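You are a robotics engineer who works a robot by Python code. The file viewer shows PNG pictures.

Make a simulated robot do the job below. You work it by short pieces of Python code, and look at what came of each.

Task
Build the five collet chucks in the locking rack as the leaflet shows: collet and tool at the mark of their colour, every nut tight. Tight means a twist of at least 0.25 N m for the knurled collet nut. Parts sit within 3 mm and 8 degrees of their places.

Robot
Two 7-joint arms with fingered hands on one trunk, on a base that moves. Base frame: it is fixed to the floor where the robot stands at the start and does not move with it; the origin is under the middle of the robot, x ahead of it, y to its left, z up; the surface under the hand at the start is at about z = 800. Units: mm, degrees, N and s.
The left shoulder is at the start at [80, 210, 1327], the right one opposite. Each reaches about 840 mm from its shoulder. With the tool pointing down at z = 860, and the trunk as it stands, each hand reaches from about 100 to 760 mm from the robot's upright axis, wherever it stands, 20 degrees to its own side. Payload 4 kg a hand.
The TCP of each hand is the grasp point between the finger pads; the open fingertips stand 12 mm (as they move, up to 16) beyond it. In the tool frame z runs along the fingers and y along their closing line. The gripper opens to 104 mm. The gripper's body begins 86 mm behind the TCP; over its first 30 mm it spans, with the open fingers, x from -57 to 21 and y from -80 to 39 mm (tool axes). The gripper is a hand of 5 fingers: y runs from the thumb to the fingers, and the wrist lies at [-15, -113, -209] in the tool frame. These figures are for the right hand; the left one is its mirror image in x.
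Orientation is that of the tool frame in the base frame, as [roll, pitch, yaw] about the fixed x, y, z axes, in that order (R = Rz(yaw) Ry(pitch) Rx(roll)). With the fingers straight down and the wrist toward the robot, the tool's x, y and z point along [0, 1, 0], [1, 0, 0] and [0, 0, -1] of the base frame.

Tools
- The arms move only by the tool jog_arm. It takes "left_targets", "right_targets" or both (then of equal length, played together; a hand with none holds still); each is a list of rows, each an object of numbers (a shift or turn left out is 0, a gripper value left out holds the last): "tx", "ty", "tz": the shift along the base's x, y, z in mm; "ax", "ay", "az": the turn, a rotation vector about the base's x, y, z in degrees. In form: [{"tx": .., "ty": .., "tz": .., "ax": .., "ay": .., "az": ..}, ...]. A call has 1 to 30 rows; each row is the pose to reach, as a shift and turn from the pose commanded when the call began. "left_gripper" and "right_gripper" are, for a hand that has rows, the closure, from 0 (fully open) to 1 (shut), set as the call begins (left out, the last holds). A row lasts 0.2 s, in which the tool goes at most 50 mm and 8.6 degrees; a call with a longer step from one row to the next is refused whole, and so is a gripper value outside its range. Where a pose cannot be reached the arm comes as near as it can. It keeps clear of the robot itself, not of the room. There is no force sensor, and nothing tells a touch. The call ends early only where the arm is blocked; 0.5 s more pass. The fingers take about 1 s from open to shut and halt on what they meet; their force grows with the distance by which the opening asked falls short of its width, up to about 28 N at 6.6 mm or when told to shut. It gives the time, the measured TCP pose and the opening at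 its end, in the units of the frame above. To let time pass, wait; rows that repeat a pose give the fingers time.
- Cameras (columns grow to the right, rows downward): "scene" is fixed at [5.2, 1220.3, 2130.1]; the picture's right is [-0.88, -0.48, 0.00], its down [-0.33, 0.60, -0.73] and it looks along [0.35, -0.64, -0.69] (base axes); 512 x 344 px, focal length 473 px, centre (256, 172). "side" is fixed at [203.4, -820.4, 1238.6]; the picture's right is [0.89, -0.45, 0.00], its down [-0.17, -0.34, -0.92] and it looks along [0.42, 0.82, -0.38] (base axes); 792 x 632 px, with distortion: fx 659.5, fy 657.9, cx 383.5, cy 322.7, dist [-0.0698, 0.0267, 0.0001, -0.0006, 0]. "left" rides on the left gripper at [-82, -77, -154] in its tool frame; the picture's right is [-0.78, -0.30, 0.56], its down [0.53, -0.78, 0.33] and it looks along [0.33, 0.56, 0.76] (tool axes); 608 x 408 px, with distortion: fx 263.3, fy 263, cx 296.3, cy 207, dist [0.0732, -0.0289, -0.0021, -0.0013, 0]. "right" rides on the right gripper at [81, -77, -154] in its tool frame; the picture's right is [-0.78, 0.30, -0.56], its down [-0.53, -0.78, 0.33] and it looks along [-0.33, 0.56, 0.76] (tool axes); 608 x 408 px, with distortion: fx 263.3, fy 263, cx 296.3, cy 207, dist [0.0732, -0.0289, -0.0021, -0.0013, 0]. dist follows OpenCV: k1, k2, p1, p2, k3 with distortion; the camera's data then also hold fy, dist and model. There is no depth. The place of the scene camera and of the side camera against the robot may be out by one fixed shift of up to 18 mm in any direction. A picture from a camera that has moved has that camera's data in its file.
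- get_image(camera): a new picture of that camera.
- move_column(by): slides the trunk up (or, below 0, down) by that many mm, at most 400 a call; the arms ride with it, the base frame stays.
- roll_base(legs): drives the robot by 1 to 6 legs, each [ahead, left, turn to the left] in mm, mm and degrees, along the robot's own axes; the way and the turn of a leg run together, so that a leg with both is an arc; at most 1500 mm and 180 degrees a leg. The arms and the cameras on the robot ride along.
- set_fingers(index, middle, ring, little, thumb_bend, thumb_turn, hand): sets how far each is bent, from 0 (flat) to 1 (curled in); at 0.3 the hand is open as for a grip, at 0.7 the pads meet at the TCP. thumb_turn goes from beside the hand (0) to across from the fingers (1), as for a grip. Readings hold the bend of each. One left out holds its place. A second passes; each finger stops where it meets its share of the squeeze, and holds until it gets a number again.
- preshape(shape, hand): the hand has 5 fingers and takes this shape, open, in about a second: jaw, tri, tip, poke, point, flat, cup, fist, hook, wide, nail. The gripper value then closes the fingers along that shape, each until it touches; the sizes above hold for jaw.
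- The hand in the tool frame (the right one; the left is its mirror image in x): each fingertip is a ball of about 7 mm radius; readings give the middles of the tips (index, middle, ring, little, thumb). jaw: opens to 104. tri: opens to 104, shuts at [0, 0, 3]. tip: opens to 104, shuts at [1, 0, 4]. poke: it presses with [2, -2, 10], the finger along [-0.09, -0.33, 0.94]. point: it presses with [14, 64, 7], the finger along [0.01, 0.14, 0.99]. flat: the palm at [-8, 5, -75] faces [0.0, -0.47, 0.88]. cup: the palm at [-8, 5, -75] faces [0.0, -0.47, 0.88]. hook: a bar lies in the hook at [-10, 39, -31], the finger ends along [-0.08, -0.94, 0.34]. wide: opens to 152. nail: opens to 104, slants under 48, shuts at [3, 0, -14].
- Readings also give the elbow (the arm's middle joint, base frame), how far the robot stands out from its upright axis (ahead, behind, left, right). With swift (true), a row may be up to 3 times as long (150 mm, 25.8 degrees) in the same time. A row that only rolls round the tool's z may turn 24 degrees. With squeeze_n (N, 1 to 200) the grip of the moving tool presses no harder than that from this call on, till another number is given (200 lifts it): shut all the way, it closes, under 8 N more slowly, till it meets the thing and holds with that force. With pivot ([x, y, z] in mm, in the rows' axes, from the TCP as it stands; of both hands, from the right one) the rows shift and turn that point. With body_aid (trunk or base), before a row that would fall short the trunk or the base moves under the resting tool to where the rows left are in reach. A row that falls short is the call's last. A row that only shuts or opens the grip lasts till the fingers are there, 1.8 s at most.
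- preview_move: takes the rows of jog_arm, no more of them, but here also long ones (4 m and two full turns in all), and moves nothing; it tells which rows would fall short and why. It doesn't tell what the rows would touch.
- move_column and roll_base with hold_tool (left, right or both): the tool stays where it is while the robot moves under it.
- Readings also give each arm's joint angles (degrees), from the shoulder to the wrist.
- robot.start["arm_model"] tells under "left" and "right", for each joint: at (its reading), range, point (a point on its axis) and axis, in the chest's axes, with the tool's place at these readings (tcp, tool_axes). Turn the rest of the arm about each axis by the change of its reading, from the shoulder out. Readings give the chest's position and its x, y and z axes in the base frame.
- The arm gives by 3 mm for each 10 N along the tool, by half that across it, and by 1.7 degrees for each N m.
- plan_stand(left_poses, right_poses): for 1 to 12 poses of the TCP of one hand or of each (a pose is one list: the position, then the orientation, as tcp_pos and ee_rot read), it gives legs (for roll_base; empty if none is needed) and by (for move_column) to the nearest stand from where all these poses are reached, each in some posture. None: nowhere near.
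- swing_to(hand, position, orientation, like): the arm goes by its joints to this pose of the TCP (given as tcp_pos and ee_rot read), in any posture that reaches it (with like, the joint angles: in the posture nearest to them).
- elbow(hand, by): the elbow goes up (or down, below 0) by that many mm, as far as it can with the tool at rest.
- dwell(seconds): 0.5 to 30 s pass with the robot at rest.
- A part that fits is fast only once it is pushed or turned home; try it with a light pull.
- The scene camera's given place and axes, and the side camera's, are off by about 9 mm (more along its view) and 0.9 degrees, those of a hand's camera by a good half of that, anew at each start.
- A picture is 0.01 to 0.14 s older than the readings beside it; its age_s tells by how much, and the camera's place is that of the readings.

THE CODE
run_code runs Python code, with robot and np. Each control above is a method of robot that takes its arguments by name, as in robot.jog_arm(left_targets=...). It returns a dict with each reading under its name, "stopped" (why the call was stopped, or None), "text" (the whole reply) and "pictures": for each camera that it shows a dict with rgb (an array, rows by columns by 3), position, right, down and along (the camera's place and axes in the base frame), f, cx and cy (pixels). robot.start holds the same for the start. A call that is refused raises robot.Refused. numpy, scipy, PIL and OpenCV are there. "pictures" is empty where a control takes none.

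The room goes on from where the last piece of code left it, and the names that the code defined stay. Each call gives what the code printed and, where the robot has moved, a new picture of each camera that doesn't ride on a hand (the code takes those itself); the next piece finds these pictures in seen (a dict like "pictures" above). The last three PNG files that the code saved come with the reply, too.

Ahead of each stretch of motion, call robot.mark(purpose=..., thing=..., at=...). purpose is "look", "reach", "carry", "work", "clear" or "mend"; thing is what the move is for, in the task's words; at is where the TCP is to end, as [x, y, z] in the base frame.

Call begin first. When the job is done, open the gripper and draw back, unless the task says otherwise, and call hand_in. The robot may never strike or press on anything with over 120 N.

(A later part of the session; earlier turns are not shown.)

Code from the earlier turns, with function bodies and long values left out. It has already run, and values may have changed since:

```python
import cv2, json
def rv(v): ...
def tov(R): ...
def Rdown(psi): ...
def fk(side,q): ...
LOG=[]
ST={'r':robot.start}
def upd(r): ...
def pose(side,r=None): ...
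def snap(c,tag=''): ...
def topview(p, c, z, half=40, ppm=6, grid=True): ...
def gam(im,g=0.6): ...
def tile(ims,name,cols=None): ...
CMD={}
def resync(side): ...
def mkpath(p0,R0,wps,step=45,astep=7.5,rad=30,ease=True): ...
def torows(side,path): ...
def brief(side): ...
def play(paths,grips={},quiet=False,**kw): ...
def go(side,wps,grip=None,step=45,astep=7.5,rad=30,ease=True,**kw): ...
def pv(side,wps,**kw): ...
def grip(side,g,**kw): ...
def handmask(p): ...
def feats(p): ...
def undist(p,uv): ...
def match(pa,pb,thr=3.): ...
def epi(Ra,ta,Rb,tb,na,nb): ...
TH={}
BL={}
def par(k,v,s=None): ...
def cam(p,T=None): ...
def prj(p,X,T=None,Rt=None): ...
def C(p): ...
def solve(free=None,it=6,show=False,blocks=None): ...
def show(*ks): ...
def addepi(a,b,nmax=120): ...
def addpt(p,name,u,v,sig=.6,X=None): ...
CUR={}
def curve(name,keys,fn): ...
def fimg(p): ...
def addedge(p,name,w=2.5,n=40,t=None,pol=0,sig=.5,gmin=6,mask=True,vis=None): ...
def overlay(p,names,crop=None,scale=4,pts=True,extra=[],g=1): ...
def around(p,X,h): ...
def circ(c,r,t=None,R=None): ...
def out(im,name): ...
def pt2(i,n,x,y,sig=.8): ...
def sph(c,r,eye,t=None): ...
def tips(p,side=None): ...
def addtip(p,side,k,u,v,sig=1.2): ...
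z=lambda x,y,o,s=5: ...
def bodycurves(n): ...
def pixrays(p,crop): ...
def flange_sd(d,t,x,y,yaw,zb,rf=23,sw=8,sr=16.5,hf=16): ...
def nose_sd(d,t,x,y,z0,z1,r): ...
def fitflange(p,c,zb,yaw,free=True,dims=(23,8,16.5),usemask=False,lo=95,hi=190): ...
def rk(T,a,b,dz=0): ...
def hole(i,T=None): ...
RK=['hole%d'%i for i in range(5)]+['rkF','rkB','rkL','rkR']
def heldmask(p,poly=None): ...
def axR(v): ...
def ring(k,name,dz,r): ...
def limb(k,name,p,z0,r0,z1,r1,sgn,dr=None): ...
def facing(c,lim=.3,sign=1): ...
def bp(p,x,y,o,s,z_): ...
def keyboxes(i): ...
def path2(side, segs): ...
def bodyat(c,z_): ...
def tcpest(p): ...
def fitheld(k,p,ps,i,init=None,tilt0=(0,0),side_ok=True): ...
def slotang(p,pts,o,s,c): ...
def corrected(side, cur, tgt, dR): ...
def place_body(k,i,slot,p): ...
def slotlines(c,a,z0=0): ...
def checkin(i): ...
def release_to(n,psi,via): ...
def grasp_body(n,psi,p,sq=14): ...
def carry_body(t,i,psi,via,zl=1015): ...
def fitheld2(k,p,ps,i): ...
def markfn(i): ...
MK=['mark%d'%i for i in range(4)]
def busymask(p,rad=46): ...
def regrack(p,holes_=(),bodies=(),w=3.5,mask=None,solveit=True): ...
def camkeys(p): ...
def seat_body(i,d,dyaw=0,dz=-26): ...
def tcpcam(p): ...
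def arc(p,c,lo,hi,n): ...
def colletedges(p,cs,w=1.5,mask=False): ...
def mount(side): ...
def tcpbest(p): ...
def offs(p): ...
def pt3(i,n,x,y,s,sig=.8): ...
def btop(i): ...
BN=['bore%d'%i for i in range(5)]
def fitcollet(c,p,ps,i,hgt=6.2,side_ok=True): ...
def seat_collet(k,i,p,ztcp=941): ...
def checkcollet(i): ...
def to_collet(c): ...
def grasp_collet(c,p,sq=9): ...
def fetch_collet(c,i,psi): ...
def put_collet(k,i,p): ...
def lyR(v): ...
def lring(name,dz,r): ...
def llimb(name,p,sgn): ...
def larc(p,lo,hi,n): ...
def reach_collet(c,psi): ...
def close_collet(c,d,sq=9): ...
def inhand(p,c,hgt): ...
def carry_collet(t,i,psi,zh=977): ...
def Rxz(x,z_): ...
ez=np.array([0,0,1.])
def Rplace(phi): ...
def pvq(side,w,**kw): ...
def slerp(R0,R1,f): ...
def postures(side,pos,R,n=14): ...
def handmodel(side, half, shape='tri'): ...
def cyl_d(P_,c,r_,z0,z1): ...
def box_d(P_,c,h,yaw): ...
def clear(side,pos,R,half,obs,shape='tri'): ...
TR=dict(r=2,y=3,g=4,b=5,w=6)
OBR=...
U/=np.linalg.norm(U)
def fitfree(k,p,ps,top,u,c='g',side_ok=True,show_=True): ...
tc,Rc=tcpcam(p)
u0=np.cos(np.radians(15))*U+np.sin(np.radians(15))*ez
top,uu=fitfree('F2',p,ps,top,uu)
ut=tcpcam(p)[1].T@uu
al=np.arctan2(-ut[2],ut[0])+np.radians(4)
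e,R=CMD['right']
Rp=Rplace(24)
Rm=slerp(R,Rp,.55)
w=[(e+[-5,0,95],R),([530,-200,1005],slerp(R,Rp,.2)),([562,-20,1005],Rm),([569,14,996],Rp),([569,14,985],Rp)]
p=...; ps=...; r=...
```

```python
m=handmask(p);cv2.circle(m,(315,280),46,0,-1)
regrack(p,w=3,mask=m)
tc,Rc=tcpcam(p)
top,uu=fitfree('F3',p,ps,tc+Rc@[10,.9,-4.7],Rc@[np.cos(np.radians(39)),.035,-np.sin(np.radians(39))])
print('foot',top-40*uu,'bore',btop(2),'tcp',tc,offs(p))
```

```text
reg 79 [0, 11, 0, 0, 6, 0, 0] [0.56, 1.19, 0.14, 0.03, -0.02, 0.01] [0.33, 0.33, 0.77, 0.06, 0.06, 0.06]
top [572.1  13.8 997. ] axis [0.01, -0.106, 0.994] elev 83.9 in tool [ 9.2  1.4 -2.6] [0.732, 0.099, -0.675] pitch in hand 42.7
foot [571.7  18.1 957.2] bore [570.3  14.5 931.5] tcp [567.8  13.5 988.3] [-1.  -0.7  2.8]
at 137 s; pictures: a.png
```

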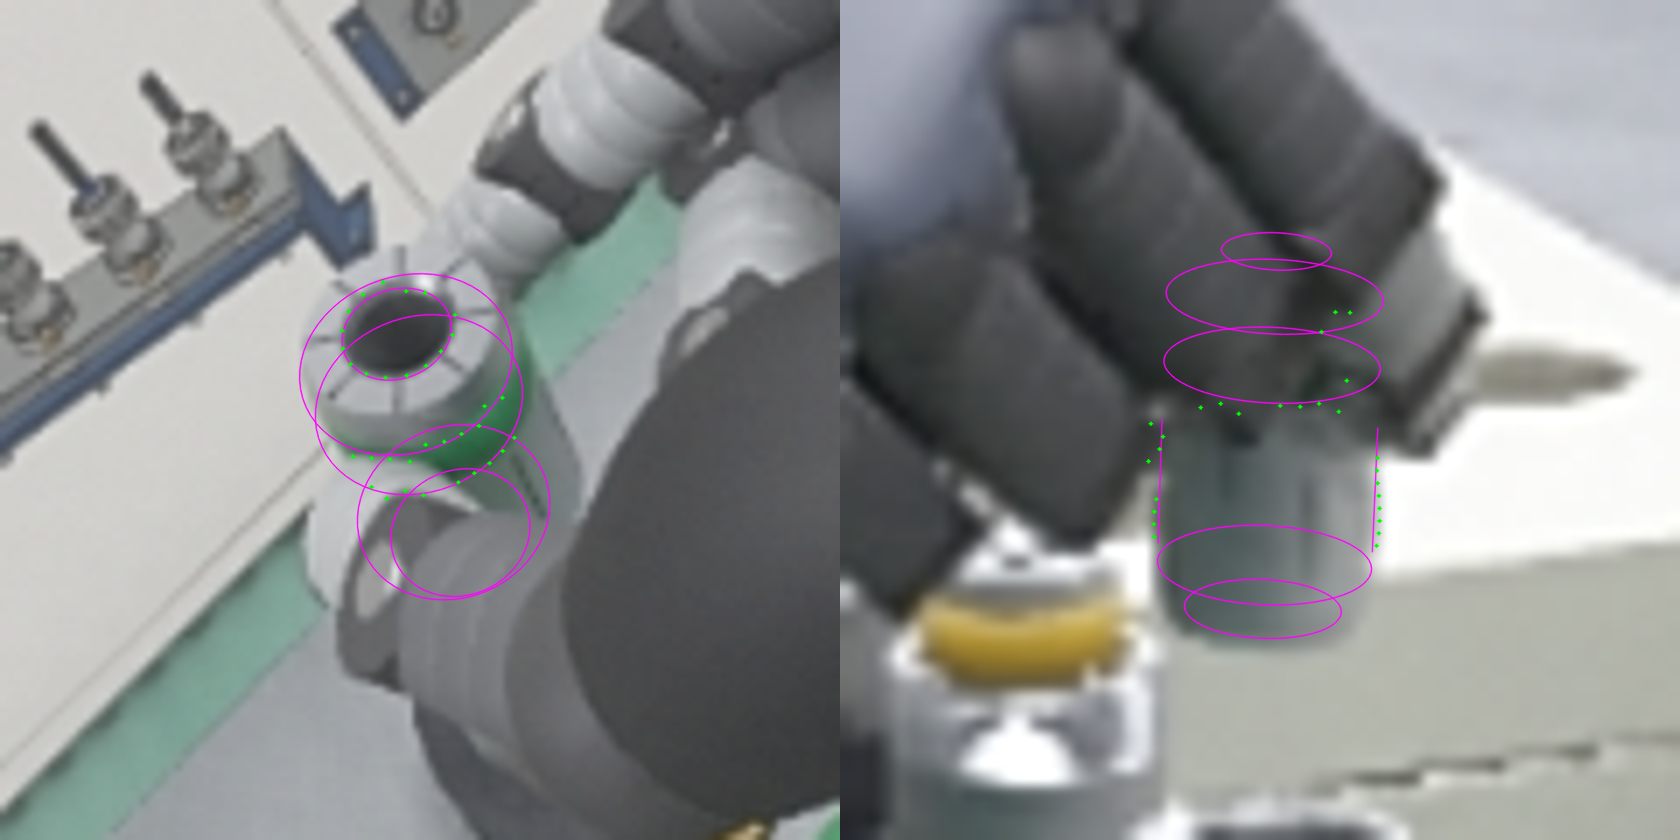

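```python
def fitup(k,p,ps,top,u,c='g'):
    TH.pop(k,None);par(k,[*top,-np.degrees(u[1]),np.degrees(u[0])],[2,2,2,5,5])
    ring(k,k+'m',0,TH['c'+c][2]);ring(k,k+'b0',-4.96,11.3);ring(k,k+'b1',-12.54,11.3);ring(k,k+'f',-40.3,9);ring(k,k+'f2',-35,11.4)
    limb(k,k+'s1',ps,-24,11.5,-34,11.5,1);limb(k,k+'s2',ps,-24,11.5,-34,11.5,-1);limb(k,k+'r1',p,-10,11.4,-33,11.4,1);limb(k,k+'r2',p,-10,11.4,-33,11.4,-1)
    rr=k+('r1' if prj(p,CUR[k+'r1'][1](TH,np.array([.5])))[0,0]>prj(p,CUR[k+'r2'][1](TH,np.array([.5])))[0,0] else 'r2')
    for w in(2.5,1.5,1.5):
        addedge(p,k+'m',w=w,n=16,pol=-1,mask=False);addedge(p,rr,w=w,n=14,mask=False,gmin=4)
        for s_ in('s1','s2'): addedge(ps,k+s_,w=w,n=10)
        addedge(ps,k+'f',w=w,t=arc(ps,TH[k],-.12,.12,8))
        solve(free=[k])
    v=TH[k];uu=axR(v)[:,2];tc,Rc=tcpcam(p);print('top',v,'foot',v[:3]-40*uu,'in tool',Rc.T@(v[:3]-tc),(Rc.T@uu).round(3).tolist())
    N=[k+s for s in('m','b0','b1','f','f2')];a=prj(ps,v[:3]-30*uu)[0]
    tile([overlay(p,N+[rr],(230,200,350,320),7,g=.7),overlay(ps,N+[k+'s1',k+'s2','bore2'],(a[0]-30,a[1]-30,a[0]+30,a[1]+30),14,g=.8)],'a.png')
    for kk in [kk for kk in BL if kk[0]=='e' and kk[2].startswith(k)]: BL.pop(kk)
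    return v[:3].copy(),uu
top,uu=fitup('F4',p,ps,tc+Rc@[10.3,.9,-4.3],Rc@[np.cos(np.radians(38)),.035,-np.sin(np.radians(38))])
```

```text
top [572.2  13.4 997.    0.2   3.9] foot [569.5  13.6 957.1] in tool [ 9.2  1.8 -2.6] [0.796, 0.03, -0.604]
at 137 s; pictures: a.png
```

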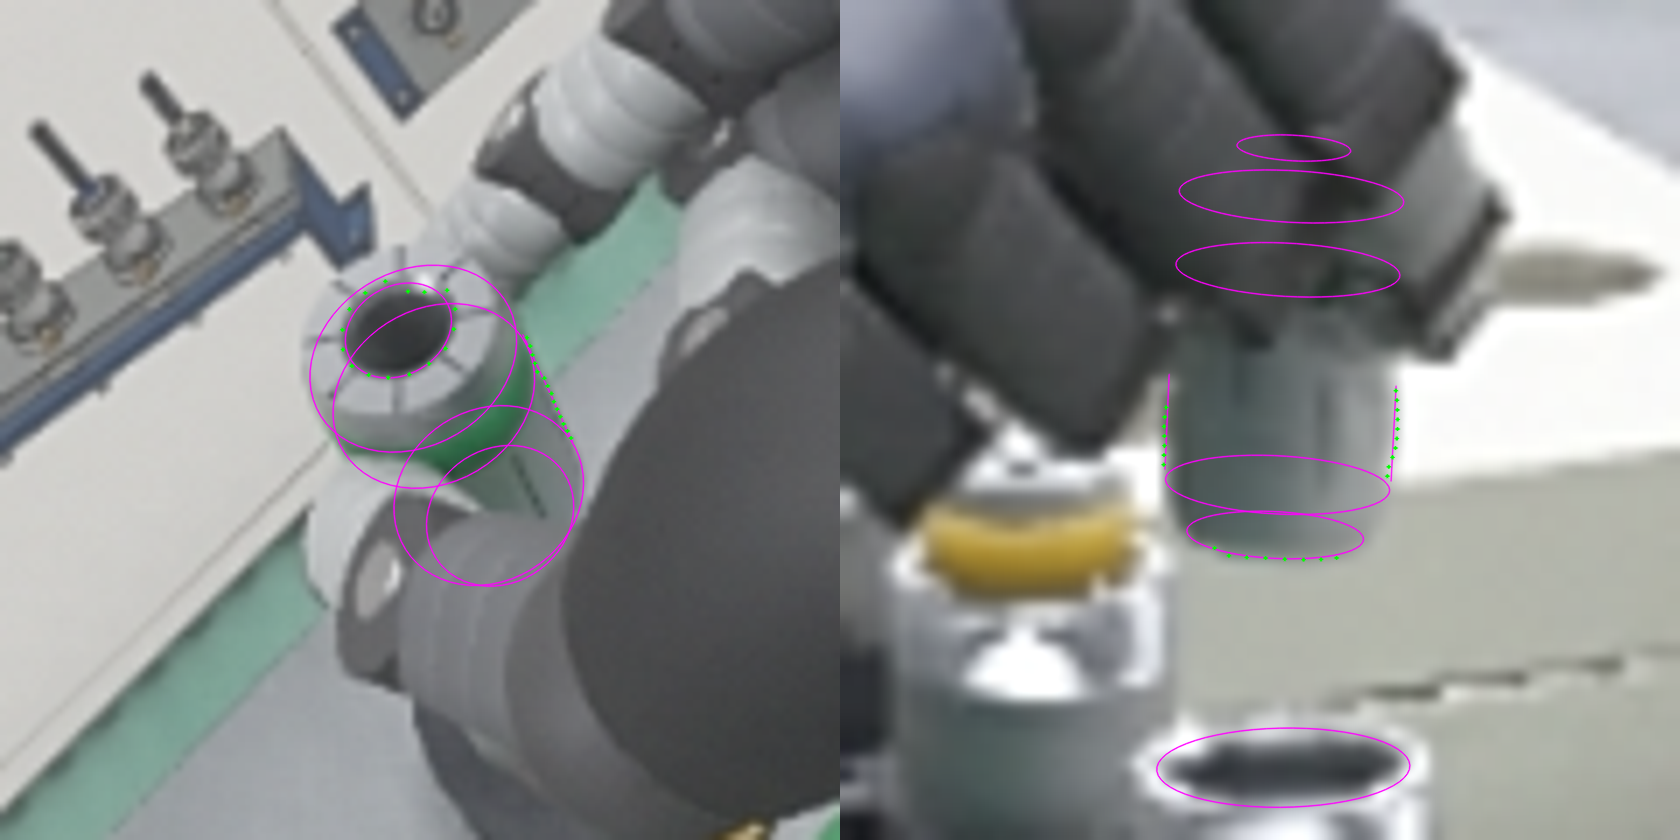

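```python
foot=top-40*uu
e,R=corrected('right',foot,btop(2)+[0,0,-17],axR(TH['F4']).T)
print(pvq('right',[(e+[0,0,25],R),(e,R)]),clear('right',e,R,18,OBR,'tip'))
r=play({'right':[(e+[0,0,dz],R) for dz in(33,25,19,14,8,3,0)]});print(r['right_fingertips'])
p,ps=checkcollet(2)
```

```text
every row is in reach {'body0': (108.0, 12), 'body1': (37.0, 12), 'body2': (2.0, 12), 'body3': (31.0, 1), 'body4': (90.0, 18), 'rack': (39.0, 11)}
right t 138.7 pos [567.1  15.1 944.1] rot [176.8, -52.8, 26.3] err [-0.8  0.1  1.8] [-0.2  0.1 -0.2] open 22.5 elbow [260.4, -232.5, 1026.6] q [-99.8, -0.8, 28.6, 92.2, -62.1, -92.1, 153.5]
[[-0.5, 18.0, 2.8], [-8.7, -1.9, -58.8], [-25.8, -4.7, -65.3], [-36.4, -4.2, -71.4], [0.2, -15.6, 2.3]]
81 82
at 139 s; pictures: scene, side, a.png
```

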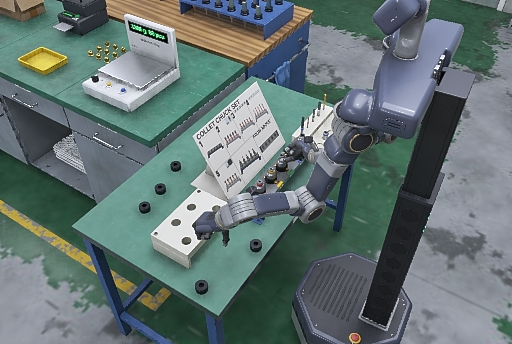

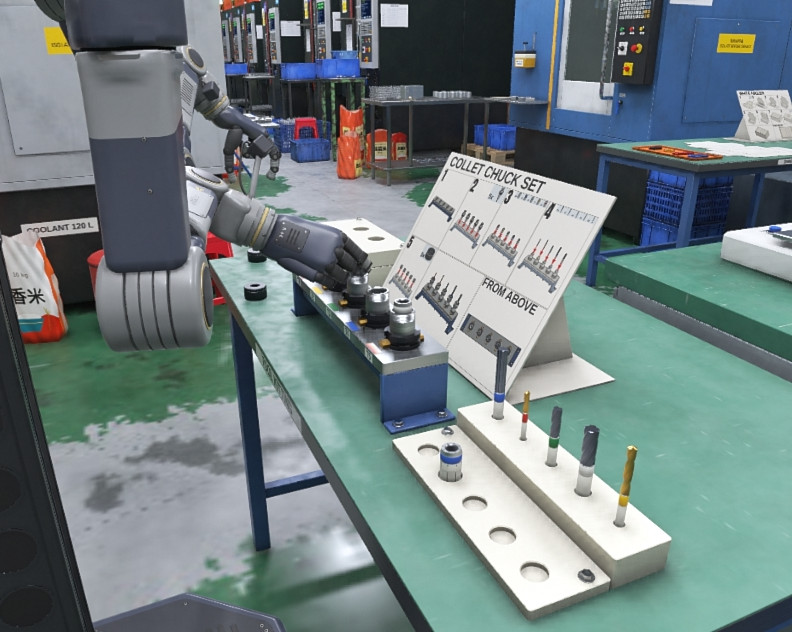

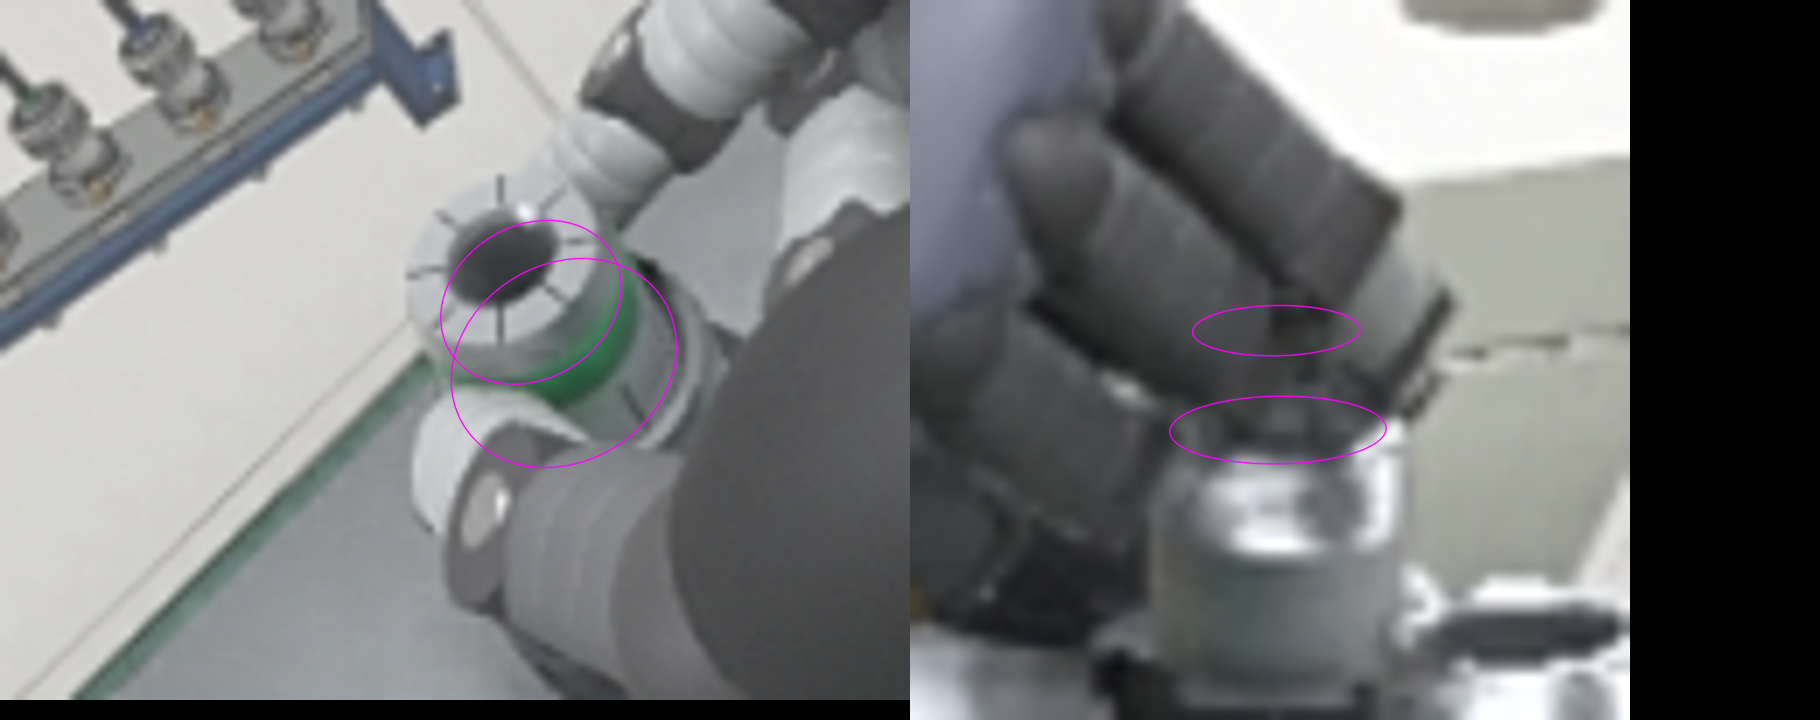

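```python
e,R=CMD['right']
robot.mark(purpose='clear',thing='green collet',at=[float(e[0]-15),float(e[1]-5),995])
r=play({'right':[(e,R)]},{'right':0.66});print(r['right_fingertips'])
if r['right_opening']<30: r=play({'right':[(e,R)]});print(r['right_opening'])
p,ps=checkcollet(2)
```

```text
right t 140.2 pos [567.1  15.4 944.6] rot [176.8, -52.8, 26.4] err [-0.8  0.4  2.3] [-0.2  0.1 -0.1] open 37.1 elbow [260.4, -232.5, 1026.6] q [-99.8, -0.8, 28.6, 92.3, -62.1, -92.1, 153.4]
[[0.1, 23.7, 3.5], [-8.5, -3.8, -47.9], [-25.2, -7.2, -58.3], [-37.3, -7.8, -61.7], [0.7, -25.1, 1.9]]
83 84
at 140 s; pictures: scene, side, a.png
```

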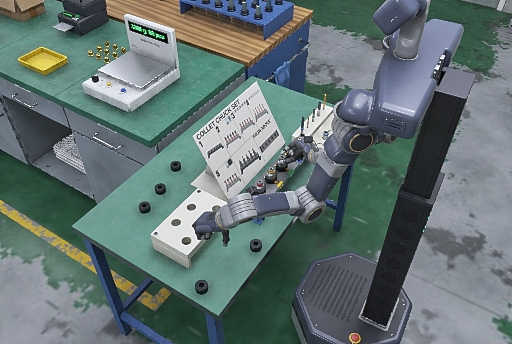

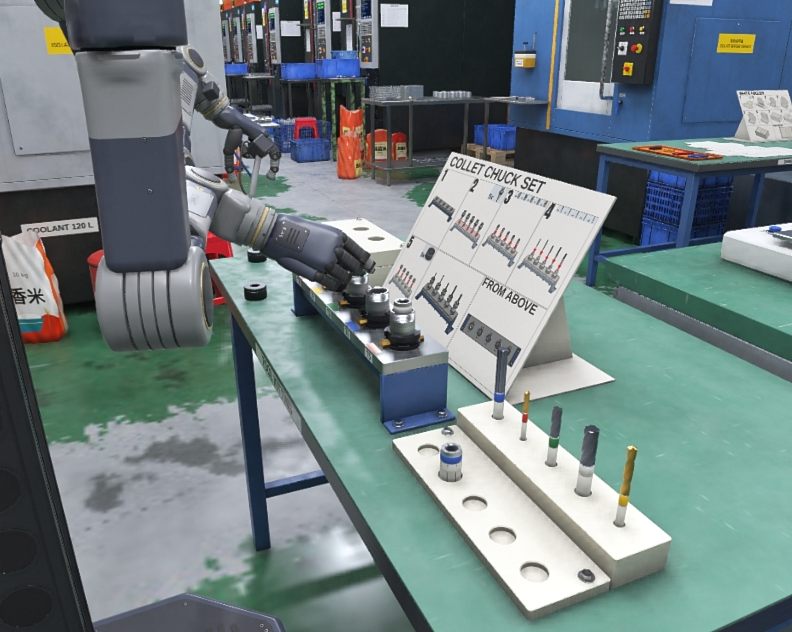

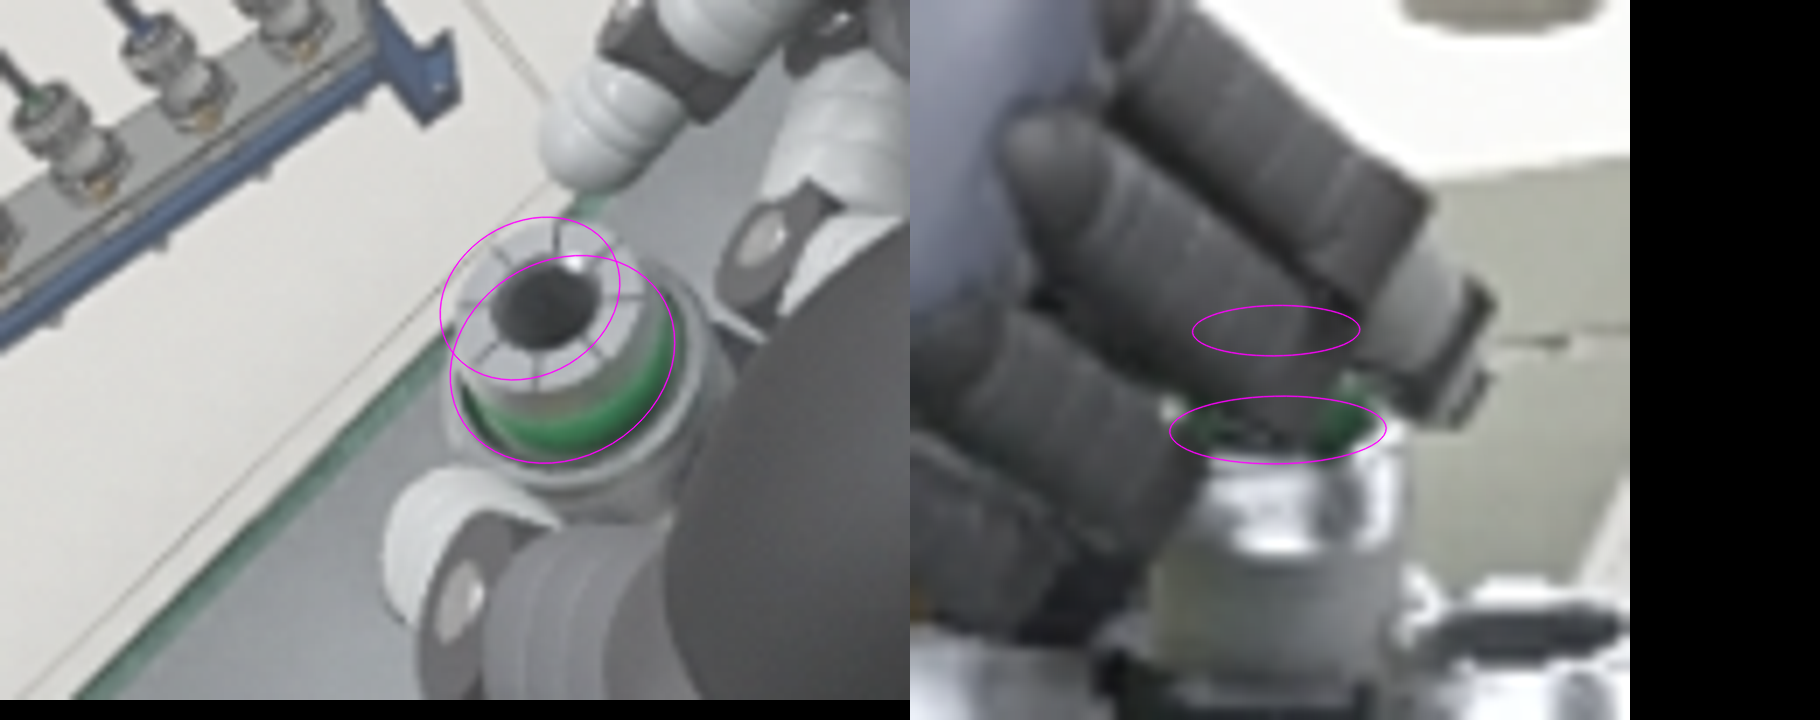

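```python
e,R=CMD['right'];q=TH['cb'];R1=Rdown(-4);t=np.array([q[0],q[1],TH['cd'][0]-5.5])-R1@[.3,0,0]-[-.5,.8,1.8]
robot.mark(purpose='reach',thing='blue collet',at=[q[0],q[1],841])
w=[(e+[-12,-4,55],R),([535,-200,1000],slerp(R,R1,.75)),([t[0],t[1],945],R1),([t[0],t[1],875],R1)]
print(pvq('right',w))
pa=mkpath(*CMD['right'],w,rad=25); pa+=mkpath(*pa[-1],[(t,R1)],step=14,ease=False)
r=play({'right':pa});print(r['right_fingertips'])
p=snap('right','b open');ps=snap('side')
for rep in range(3):
    colletedges(p,['b'],w=3.5 if rep==0 else 1.5); solve(free=['pp%d'%p['id']])
d=np.array([q[0],q[1],TH['cd'][0]-5.5])-R1@[.3,0,0]-tcpbest(p)
print(p['id'],TH['pp%d'%p['id']],'cam',tcpcam(p)[0],'to go',d,'in tool',R1.T@d)
T=np.array(r['right_fingertips'])@tcpcam(p)[1].T+tcpcam(p)[0]
out(overlay(p,['cb'+s for s in('_m','_b0','_b1','_h')],(200,190,360,330),6,g=.8,extra=[sph(T[j],7,cam(p)[1]) for j in(0,4)]),'b.png')
```

```text
every row is in reach
right t 144.2 pos [ 521.7 -322.8  841.2] rot [-180.0, 0.2, 85.8] err [-2.  -0.3  3. ] [-0.2  0.  -0.2] open 37.1 elbow [130.1, -403.0, 1142.3] q [-57.6, -48.8, 43.5, 105.4, 15.7, -34.9, 28.1]
[[0.1, 23.7, 3.5], [-8.9, -4.7, -48.0], [-24.5, -7.0, -56.0], [-37.3, -7.8, -61.7], [0.7, -25.1, 1.9]]
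85 [-0.5 -1.  -0.2 -0.   0.  -0. ] cam [ 522.9 -322.4  841.3] to go [ 0.7  0.8 -1.3] in tool [0.9 0.6 1.3]
at 144 s; pictures: scene, side, b.png
```

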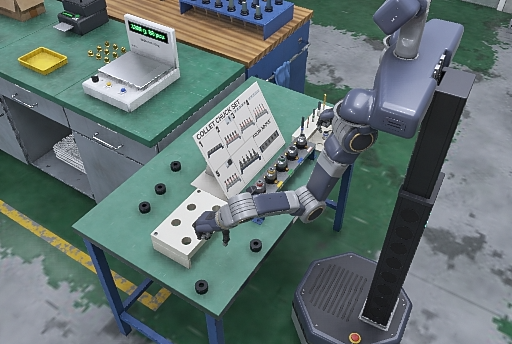

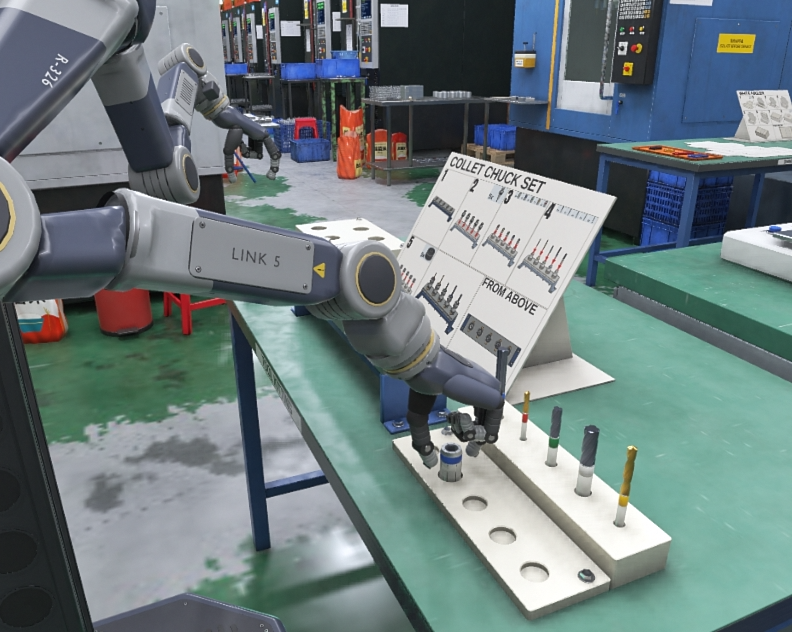

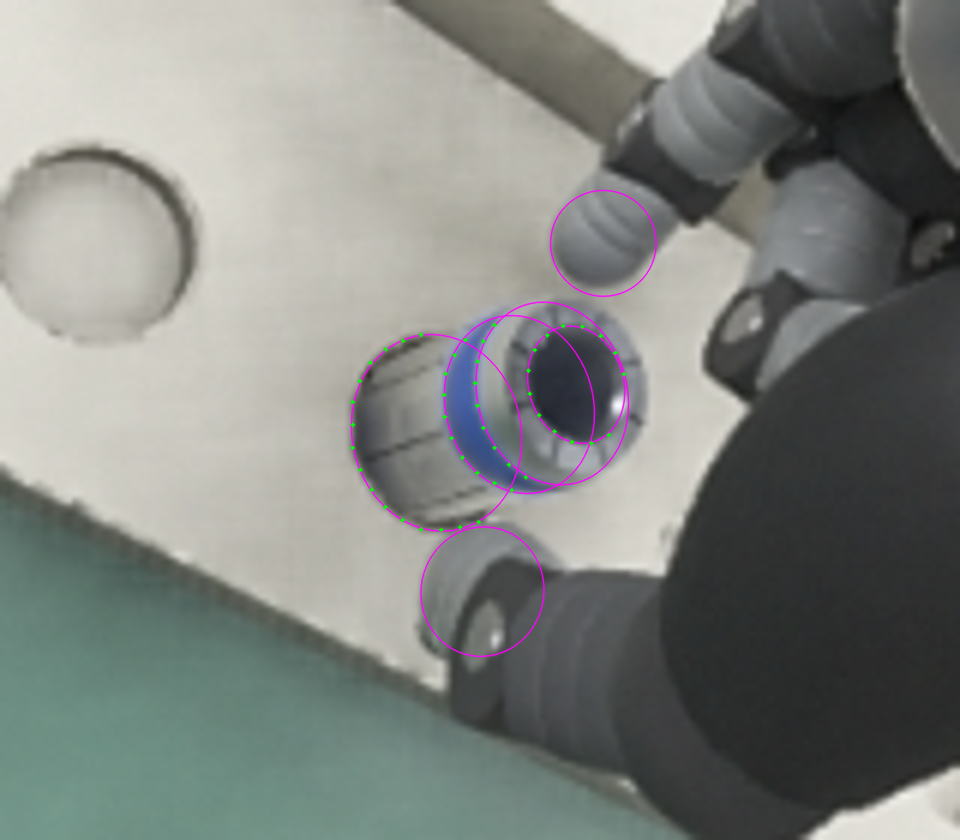

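```python
e,R=CMD['right'];t=e+d*[.6,1,.6]
r=play({'right':[(t,R)]*4},{'right':1.0},squeeze_n=7);print(r['right_fingertips'])
robot.mark(purpose='carry',thing='blue collet',at=[564,-63,943])
r=play({'right':[(t+[0,0,dz],R) for dz in(2,7,16)]});print(r['right_fingertips'])
if 17<r['right_opening']<25:
    h=btop(3);R2=Rdown(0)
    w=[([t[0],t[1],905],None),([530,-235,1003],None),([h[0],h[1]-15,1003],R2),([h[0],h[1],977],R2)]
    r=go('right',w,rad=30,step=40);print(r['right_fingertips'])
    p=snap('right','chover3');ps=snap('side');print(p['id'],ps['id'])
    regrack(p,w=3.5)
    k,b=fitcollet('b',p,ps,3,5)
```

```text
right t 146.2 pos [ 523.3 -320.6  840.3] rot [-180.0, 0.2, 85.8] err [-0.8  1.1  2.9] [-0.2  0.  -0.2] open 18.6 elbow [129.9, -399.7, 1137.8] q [-57.5, -48.3, 43.3, 105.3, 15.2, -35.1, 28.2]
[[0.0, 15.9, 4.2], [-7.3, -3.2, -54.3], [-25.5, -7.4, -62.2], [-35.8, -6.9, -67.5], [-0.1, -17.8, 2.4]]
right t 147.2 pos [ 522.5 -321.7  855.1] rot [-180.0, 0.2, 85.8] err [-1.6 -0.   1.7] [-0.2  0.  -0.2] open 18.2 elbow [125.2, -402.8, 1145.8] q [-57.4, -50.0, 44.3, 108.3, 16.7, -37.0, 28.1]
[[0.0, 15.9, 4.2], [-8.0, -1.2, -59.3], [-24.2, -4.1, -66.0], [-37.0, -4.8, -69.6], [-0.1, -17.8, 2.4]]
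right t 149.9 pos [560.8 -60.9 977.8] rot [-179.8, 0.2, 89.9] err [-3.4  2.2  0.8] [-0.2  0.2 -0.1] open 18.1 elbow [255.5, -243.0, 1027.3] q [-94.2, -3.6, 55.7, 120.4, -19.7, -88.6, 34.7]
[[0.0, 15.9, 4.2], [-8.0, -1.2, -59.3], [-24.2, -4.1, -66.0], [-37.0, -4.8, -69.6], [-0.1, -17.8, 2.4]]
87 88
reg 87 [0, 20, 20, 20, 22, 0, 0] [0.11, -0.05, 0.45, -0.02, -0.0, 0.05] [0.26, 0.28, 0.29, 0.06, 0.06, 0.04]
held [562.4 -61.2 983.7   1.1   1.1] bottom [561.7 -60.4 943.7] bore [564.2 -63.1 931.5] tcp [561.5 -61.1 978. ] offs [-2.7  2.   1. ] [40.   9.7]
at 150 s; pictures: scene, side, a.png
```

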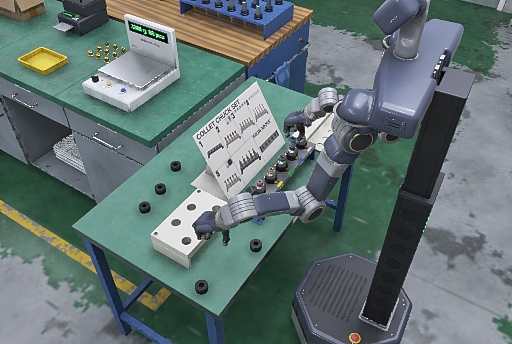

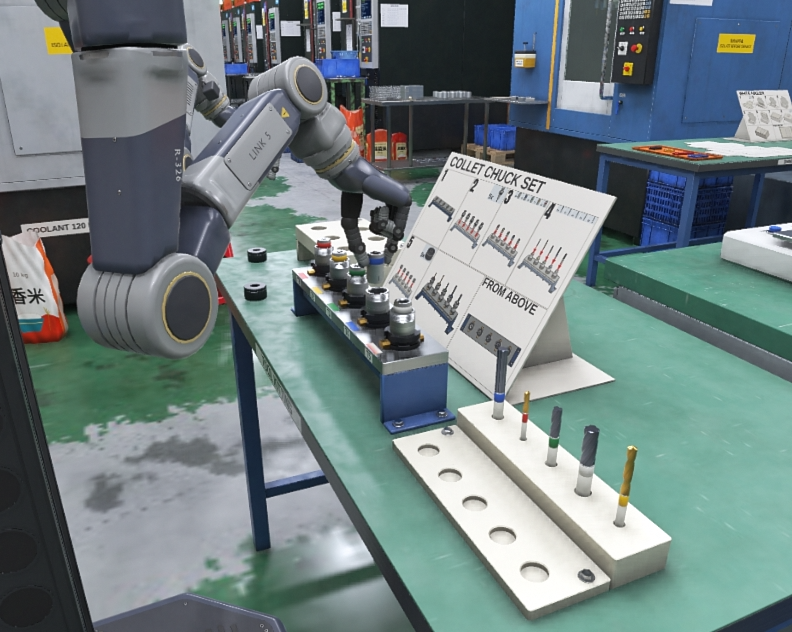

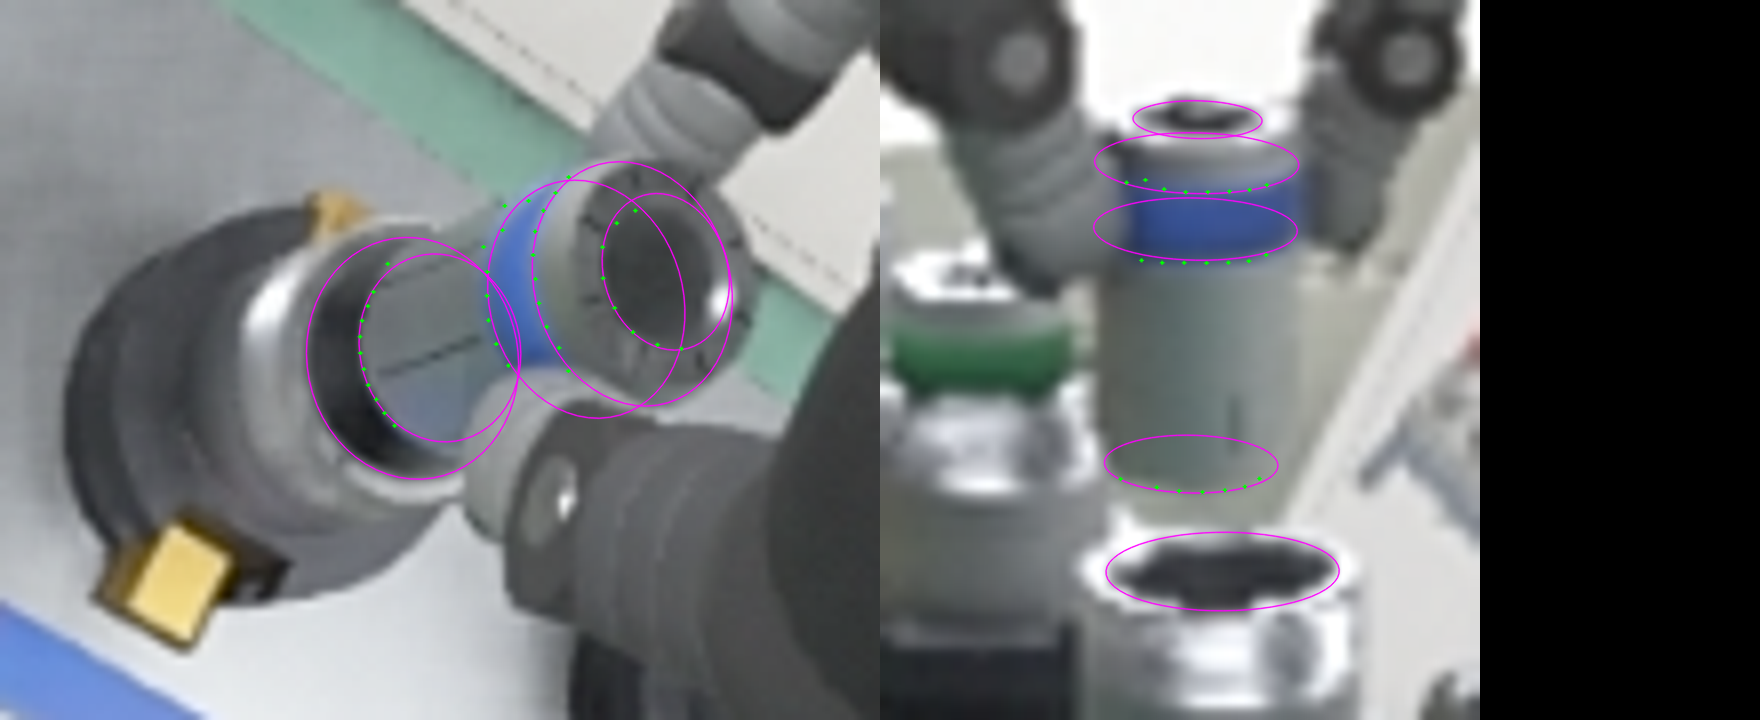

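```python
seat_collet(k,3,p,943.3)
if pose('right')[0][2]<949:
    e,R=CMD['right']; robot.mark(purpose='clear',thing='blue collet',at=[e[0],e[1],987])
    r=play({'right':[(e+[0,0,1],R)]},{'right':0.66})
p,ps=checkcollet(3)
```

```text
right t 152.2 pos [564.9 -64.5 943.8] rot [-179.8, 0.1, 90.0] err [-1.5  1.1  1.5] [-0.1  0.2 -0. ] open 16.7 elbow [252.1, -268.8, 1031.3] q [-86.9, -8.7, 46.9, 116.1, -17.6, -81.9, 40.1]
[[0.0, 14.7, 3.4], [-8.0, -1.2, -59.3], [-24.2, -4.1, -66.0], [-37.0, -4.8, -69.6], [1.1, -17.8, 3.3]]
right t 153.0 pos [564.7 -65.  945. ] rot [-179.9, 0.1, 89.9] err [-1.7  0.6  1.7] [-0.1  0.1 -0.1] open 20.0 elbow [250.1, -266.2, 1033.1] q [-86.8, -8.6, 47.1, 116.2, -17.6, -81.9, 39.8]
89 90
at 153 s; pictures: scene, side, a.png
```

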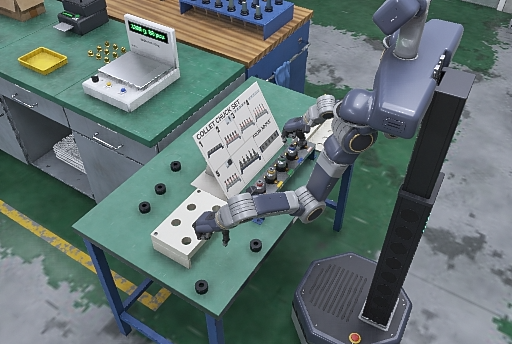

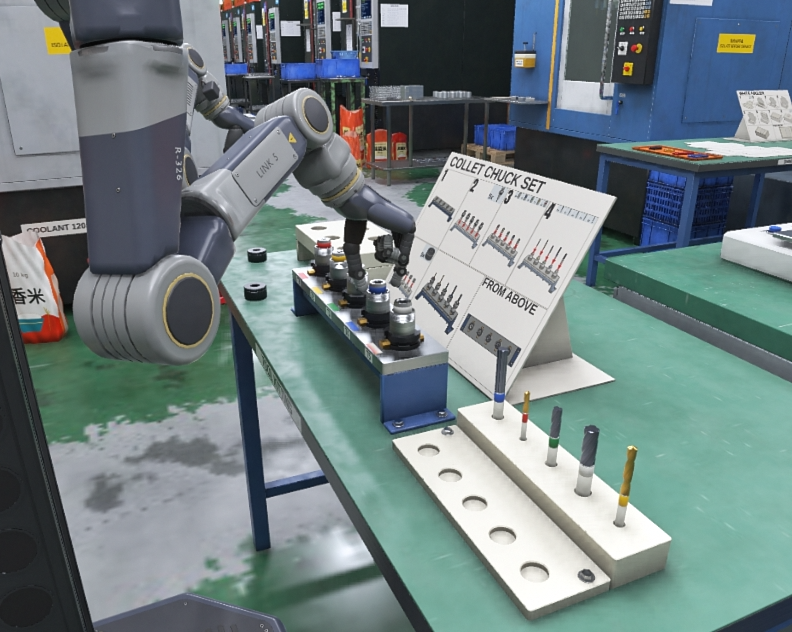

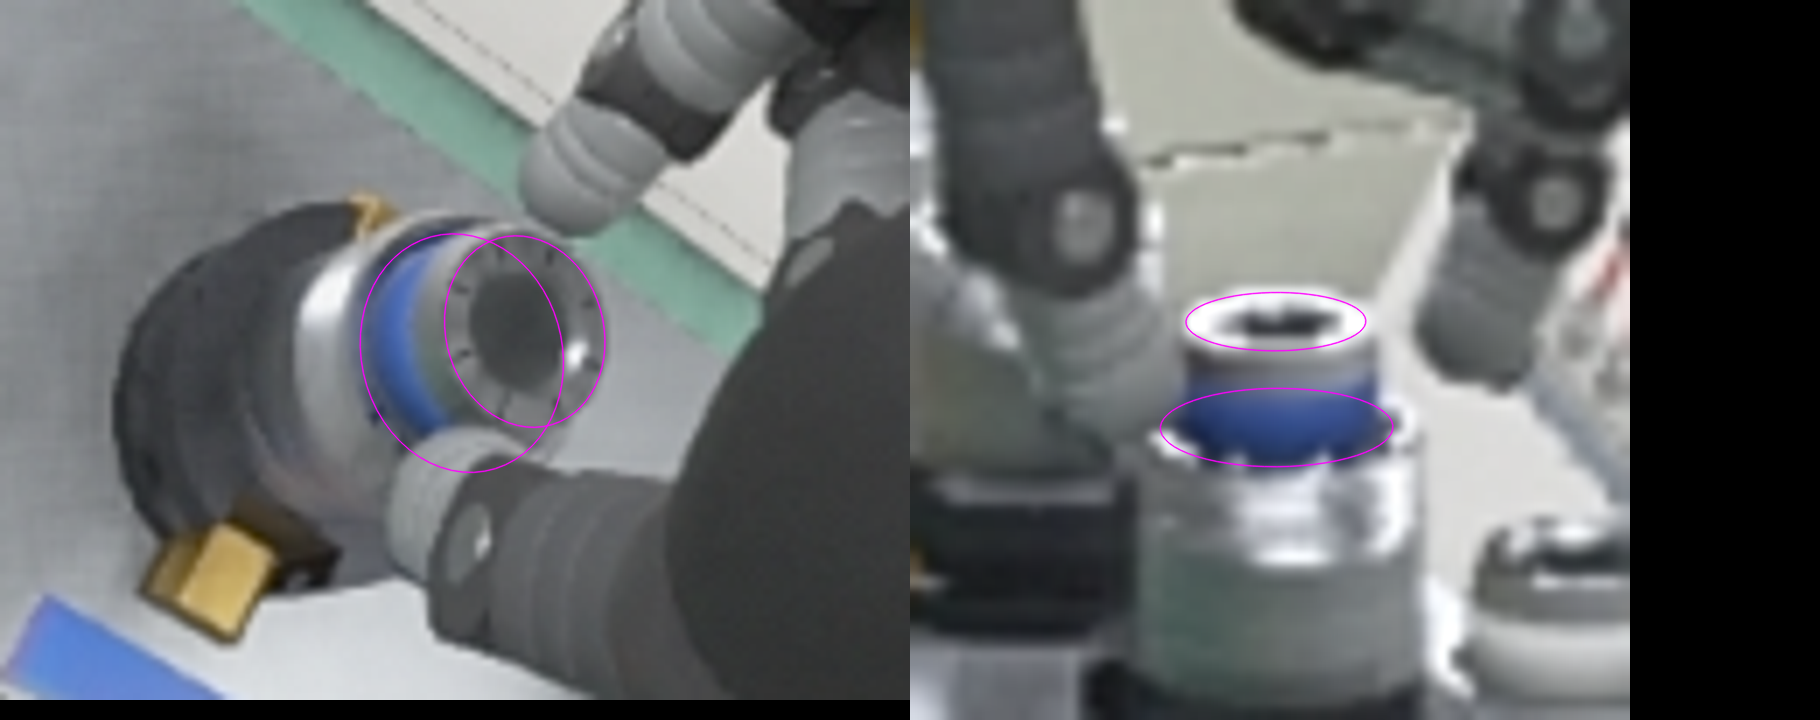

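```python
par('td',[833.5,855,863],[2,3,3])  # block top, band bottom, band top
for c in 'brgwy':
    k=par('t'+c,[*TH['p_tb'+c][:2],0,0,TR[c]],[5,5,.7,.7,.4])   # x,y at the block top, tilts, radius
def tpt(T,c,z_): v=T['t'+c]; return np.array([v[0]+np.radians(v[3])*(z_-833.5),v[1]-np.radians(v[2])*(z_-833.5),z_])
def toolcurves(c,p):
    k='t'+c
    curve(k+'_b0',[k,'td'],lambda T,t:circ(tpt(T,c,T['td'][1]),T[k][4],t));curve(k+'_b1',[k,'td'],lambda T,t:circ(tpt(T,c,T['td'][2]),T[k][4],t))
    for s_,sg in(('L',1),('R',-1)):
        def fn(T,t,sg=sg):
            zz=838+(TH['p_tt'+c][2]-843)*t; P_=np.array([tpt(T,c,a) for a in zz]); e=cam(p,T)[1]-P_; n=np.c_[-e[:,1],e[:,0],0*zz]; n/=np.linalg.norm(n,axis=1)[:,None]; return P_+sg*T[k][4]*n
        curve('%s_%s%d'%(k,s_,p['id']),[k],fn)
    return [k+'_b0',k+'_b1','%s_L%d'%(k,p['id']),'%s_R%d'%(k,p['id'])]
def tooledges(p,cs,w=1.5):
    N=[]
    for c in cs:
        n=toolcurves(c,p);N+=n
        if c!='w':
            for a in n[:2]: addedge(p,a,w=w+.5,t=arc(p,TH['t'+c],-.14,.14,5),mask=False)
        for a in n[2:]: addedge(p,a,w=w,n=24,mask=False,gmin=12,sig=.7)
    return N
for rep in range(3):
    NN={j:tooledges(LOG[j],cs,2 if rep==0 else 1.3) for j,cs in [(41,'brg'),(68,'rgw'),(60,'brgwy'),(9,'brg'),(1,'brgwy')]}
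    solve(free=['td']+['t'+c for c in 'brgwy']+['pp68'],it=3)
show('td',*['t'+c for c in 'brgwy'])
out(overlay(LOG[41],NN[41],(120,0,310,190),5),'a.png');out(overlay(LOG[60],NN[60],(480,335,650,540),5),'b.png');out(overlay(LOG[68],NN[68],(70,110,380,250),4),'c.png')
```

```text
td [833.5, 856.26, 866.43] +- [2.0, 0.11, 0.15]
tb [616.22, -275.4, -0.07, 0.27, 5.8] +- [0.2, 0.12, 0.14, 0.24, 0.04]
tr [612.92, -327.18, 0.1, -0.22, 2.79] +- [0.13, 0.12, 0.21, 0.21, 0.04]
tg [609.51, -378.84, 0.3, -0.16, 4.76] +- [0.12, 0.13, 0.21, 0.17, 0.04]
tw [606.27, -430.57, 0.59, -0.37, 6.7] +- [0.2, 0.25, 0.34, 0.25, 0.06]
ty [602.54, -482.84, 0.26, -0.21, 3.64] +- [0.29, 0.23, 0.3, 0.38, 0.08]
at 153 s; pictures: a.png, b.png, c.png
```

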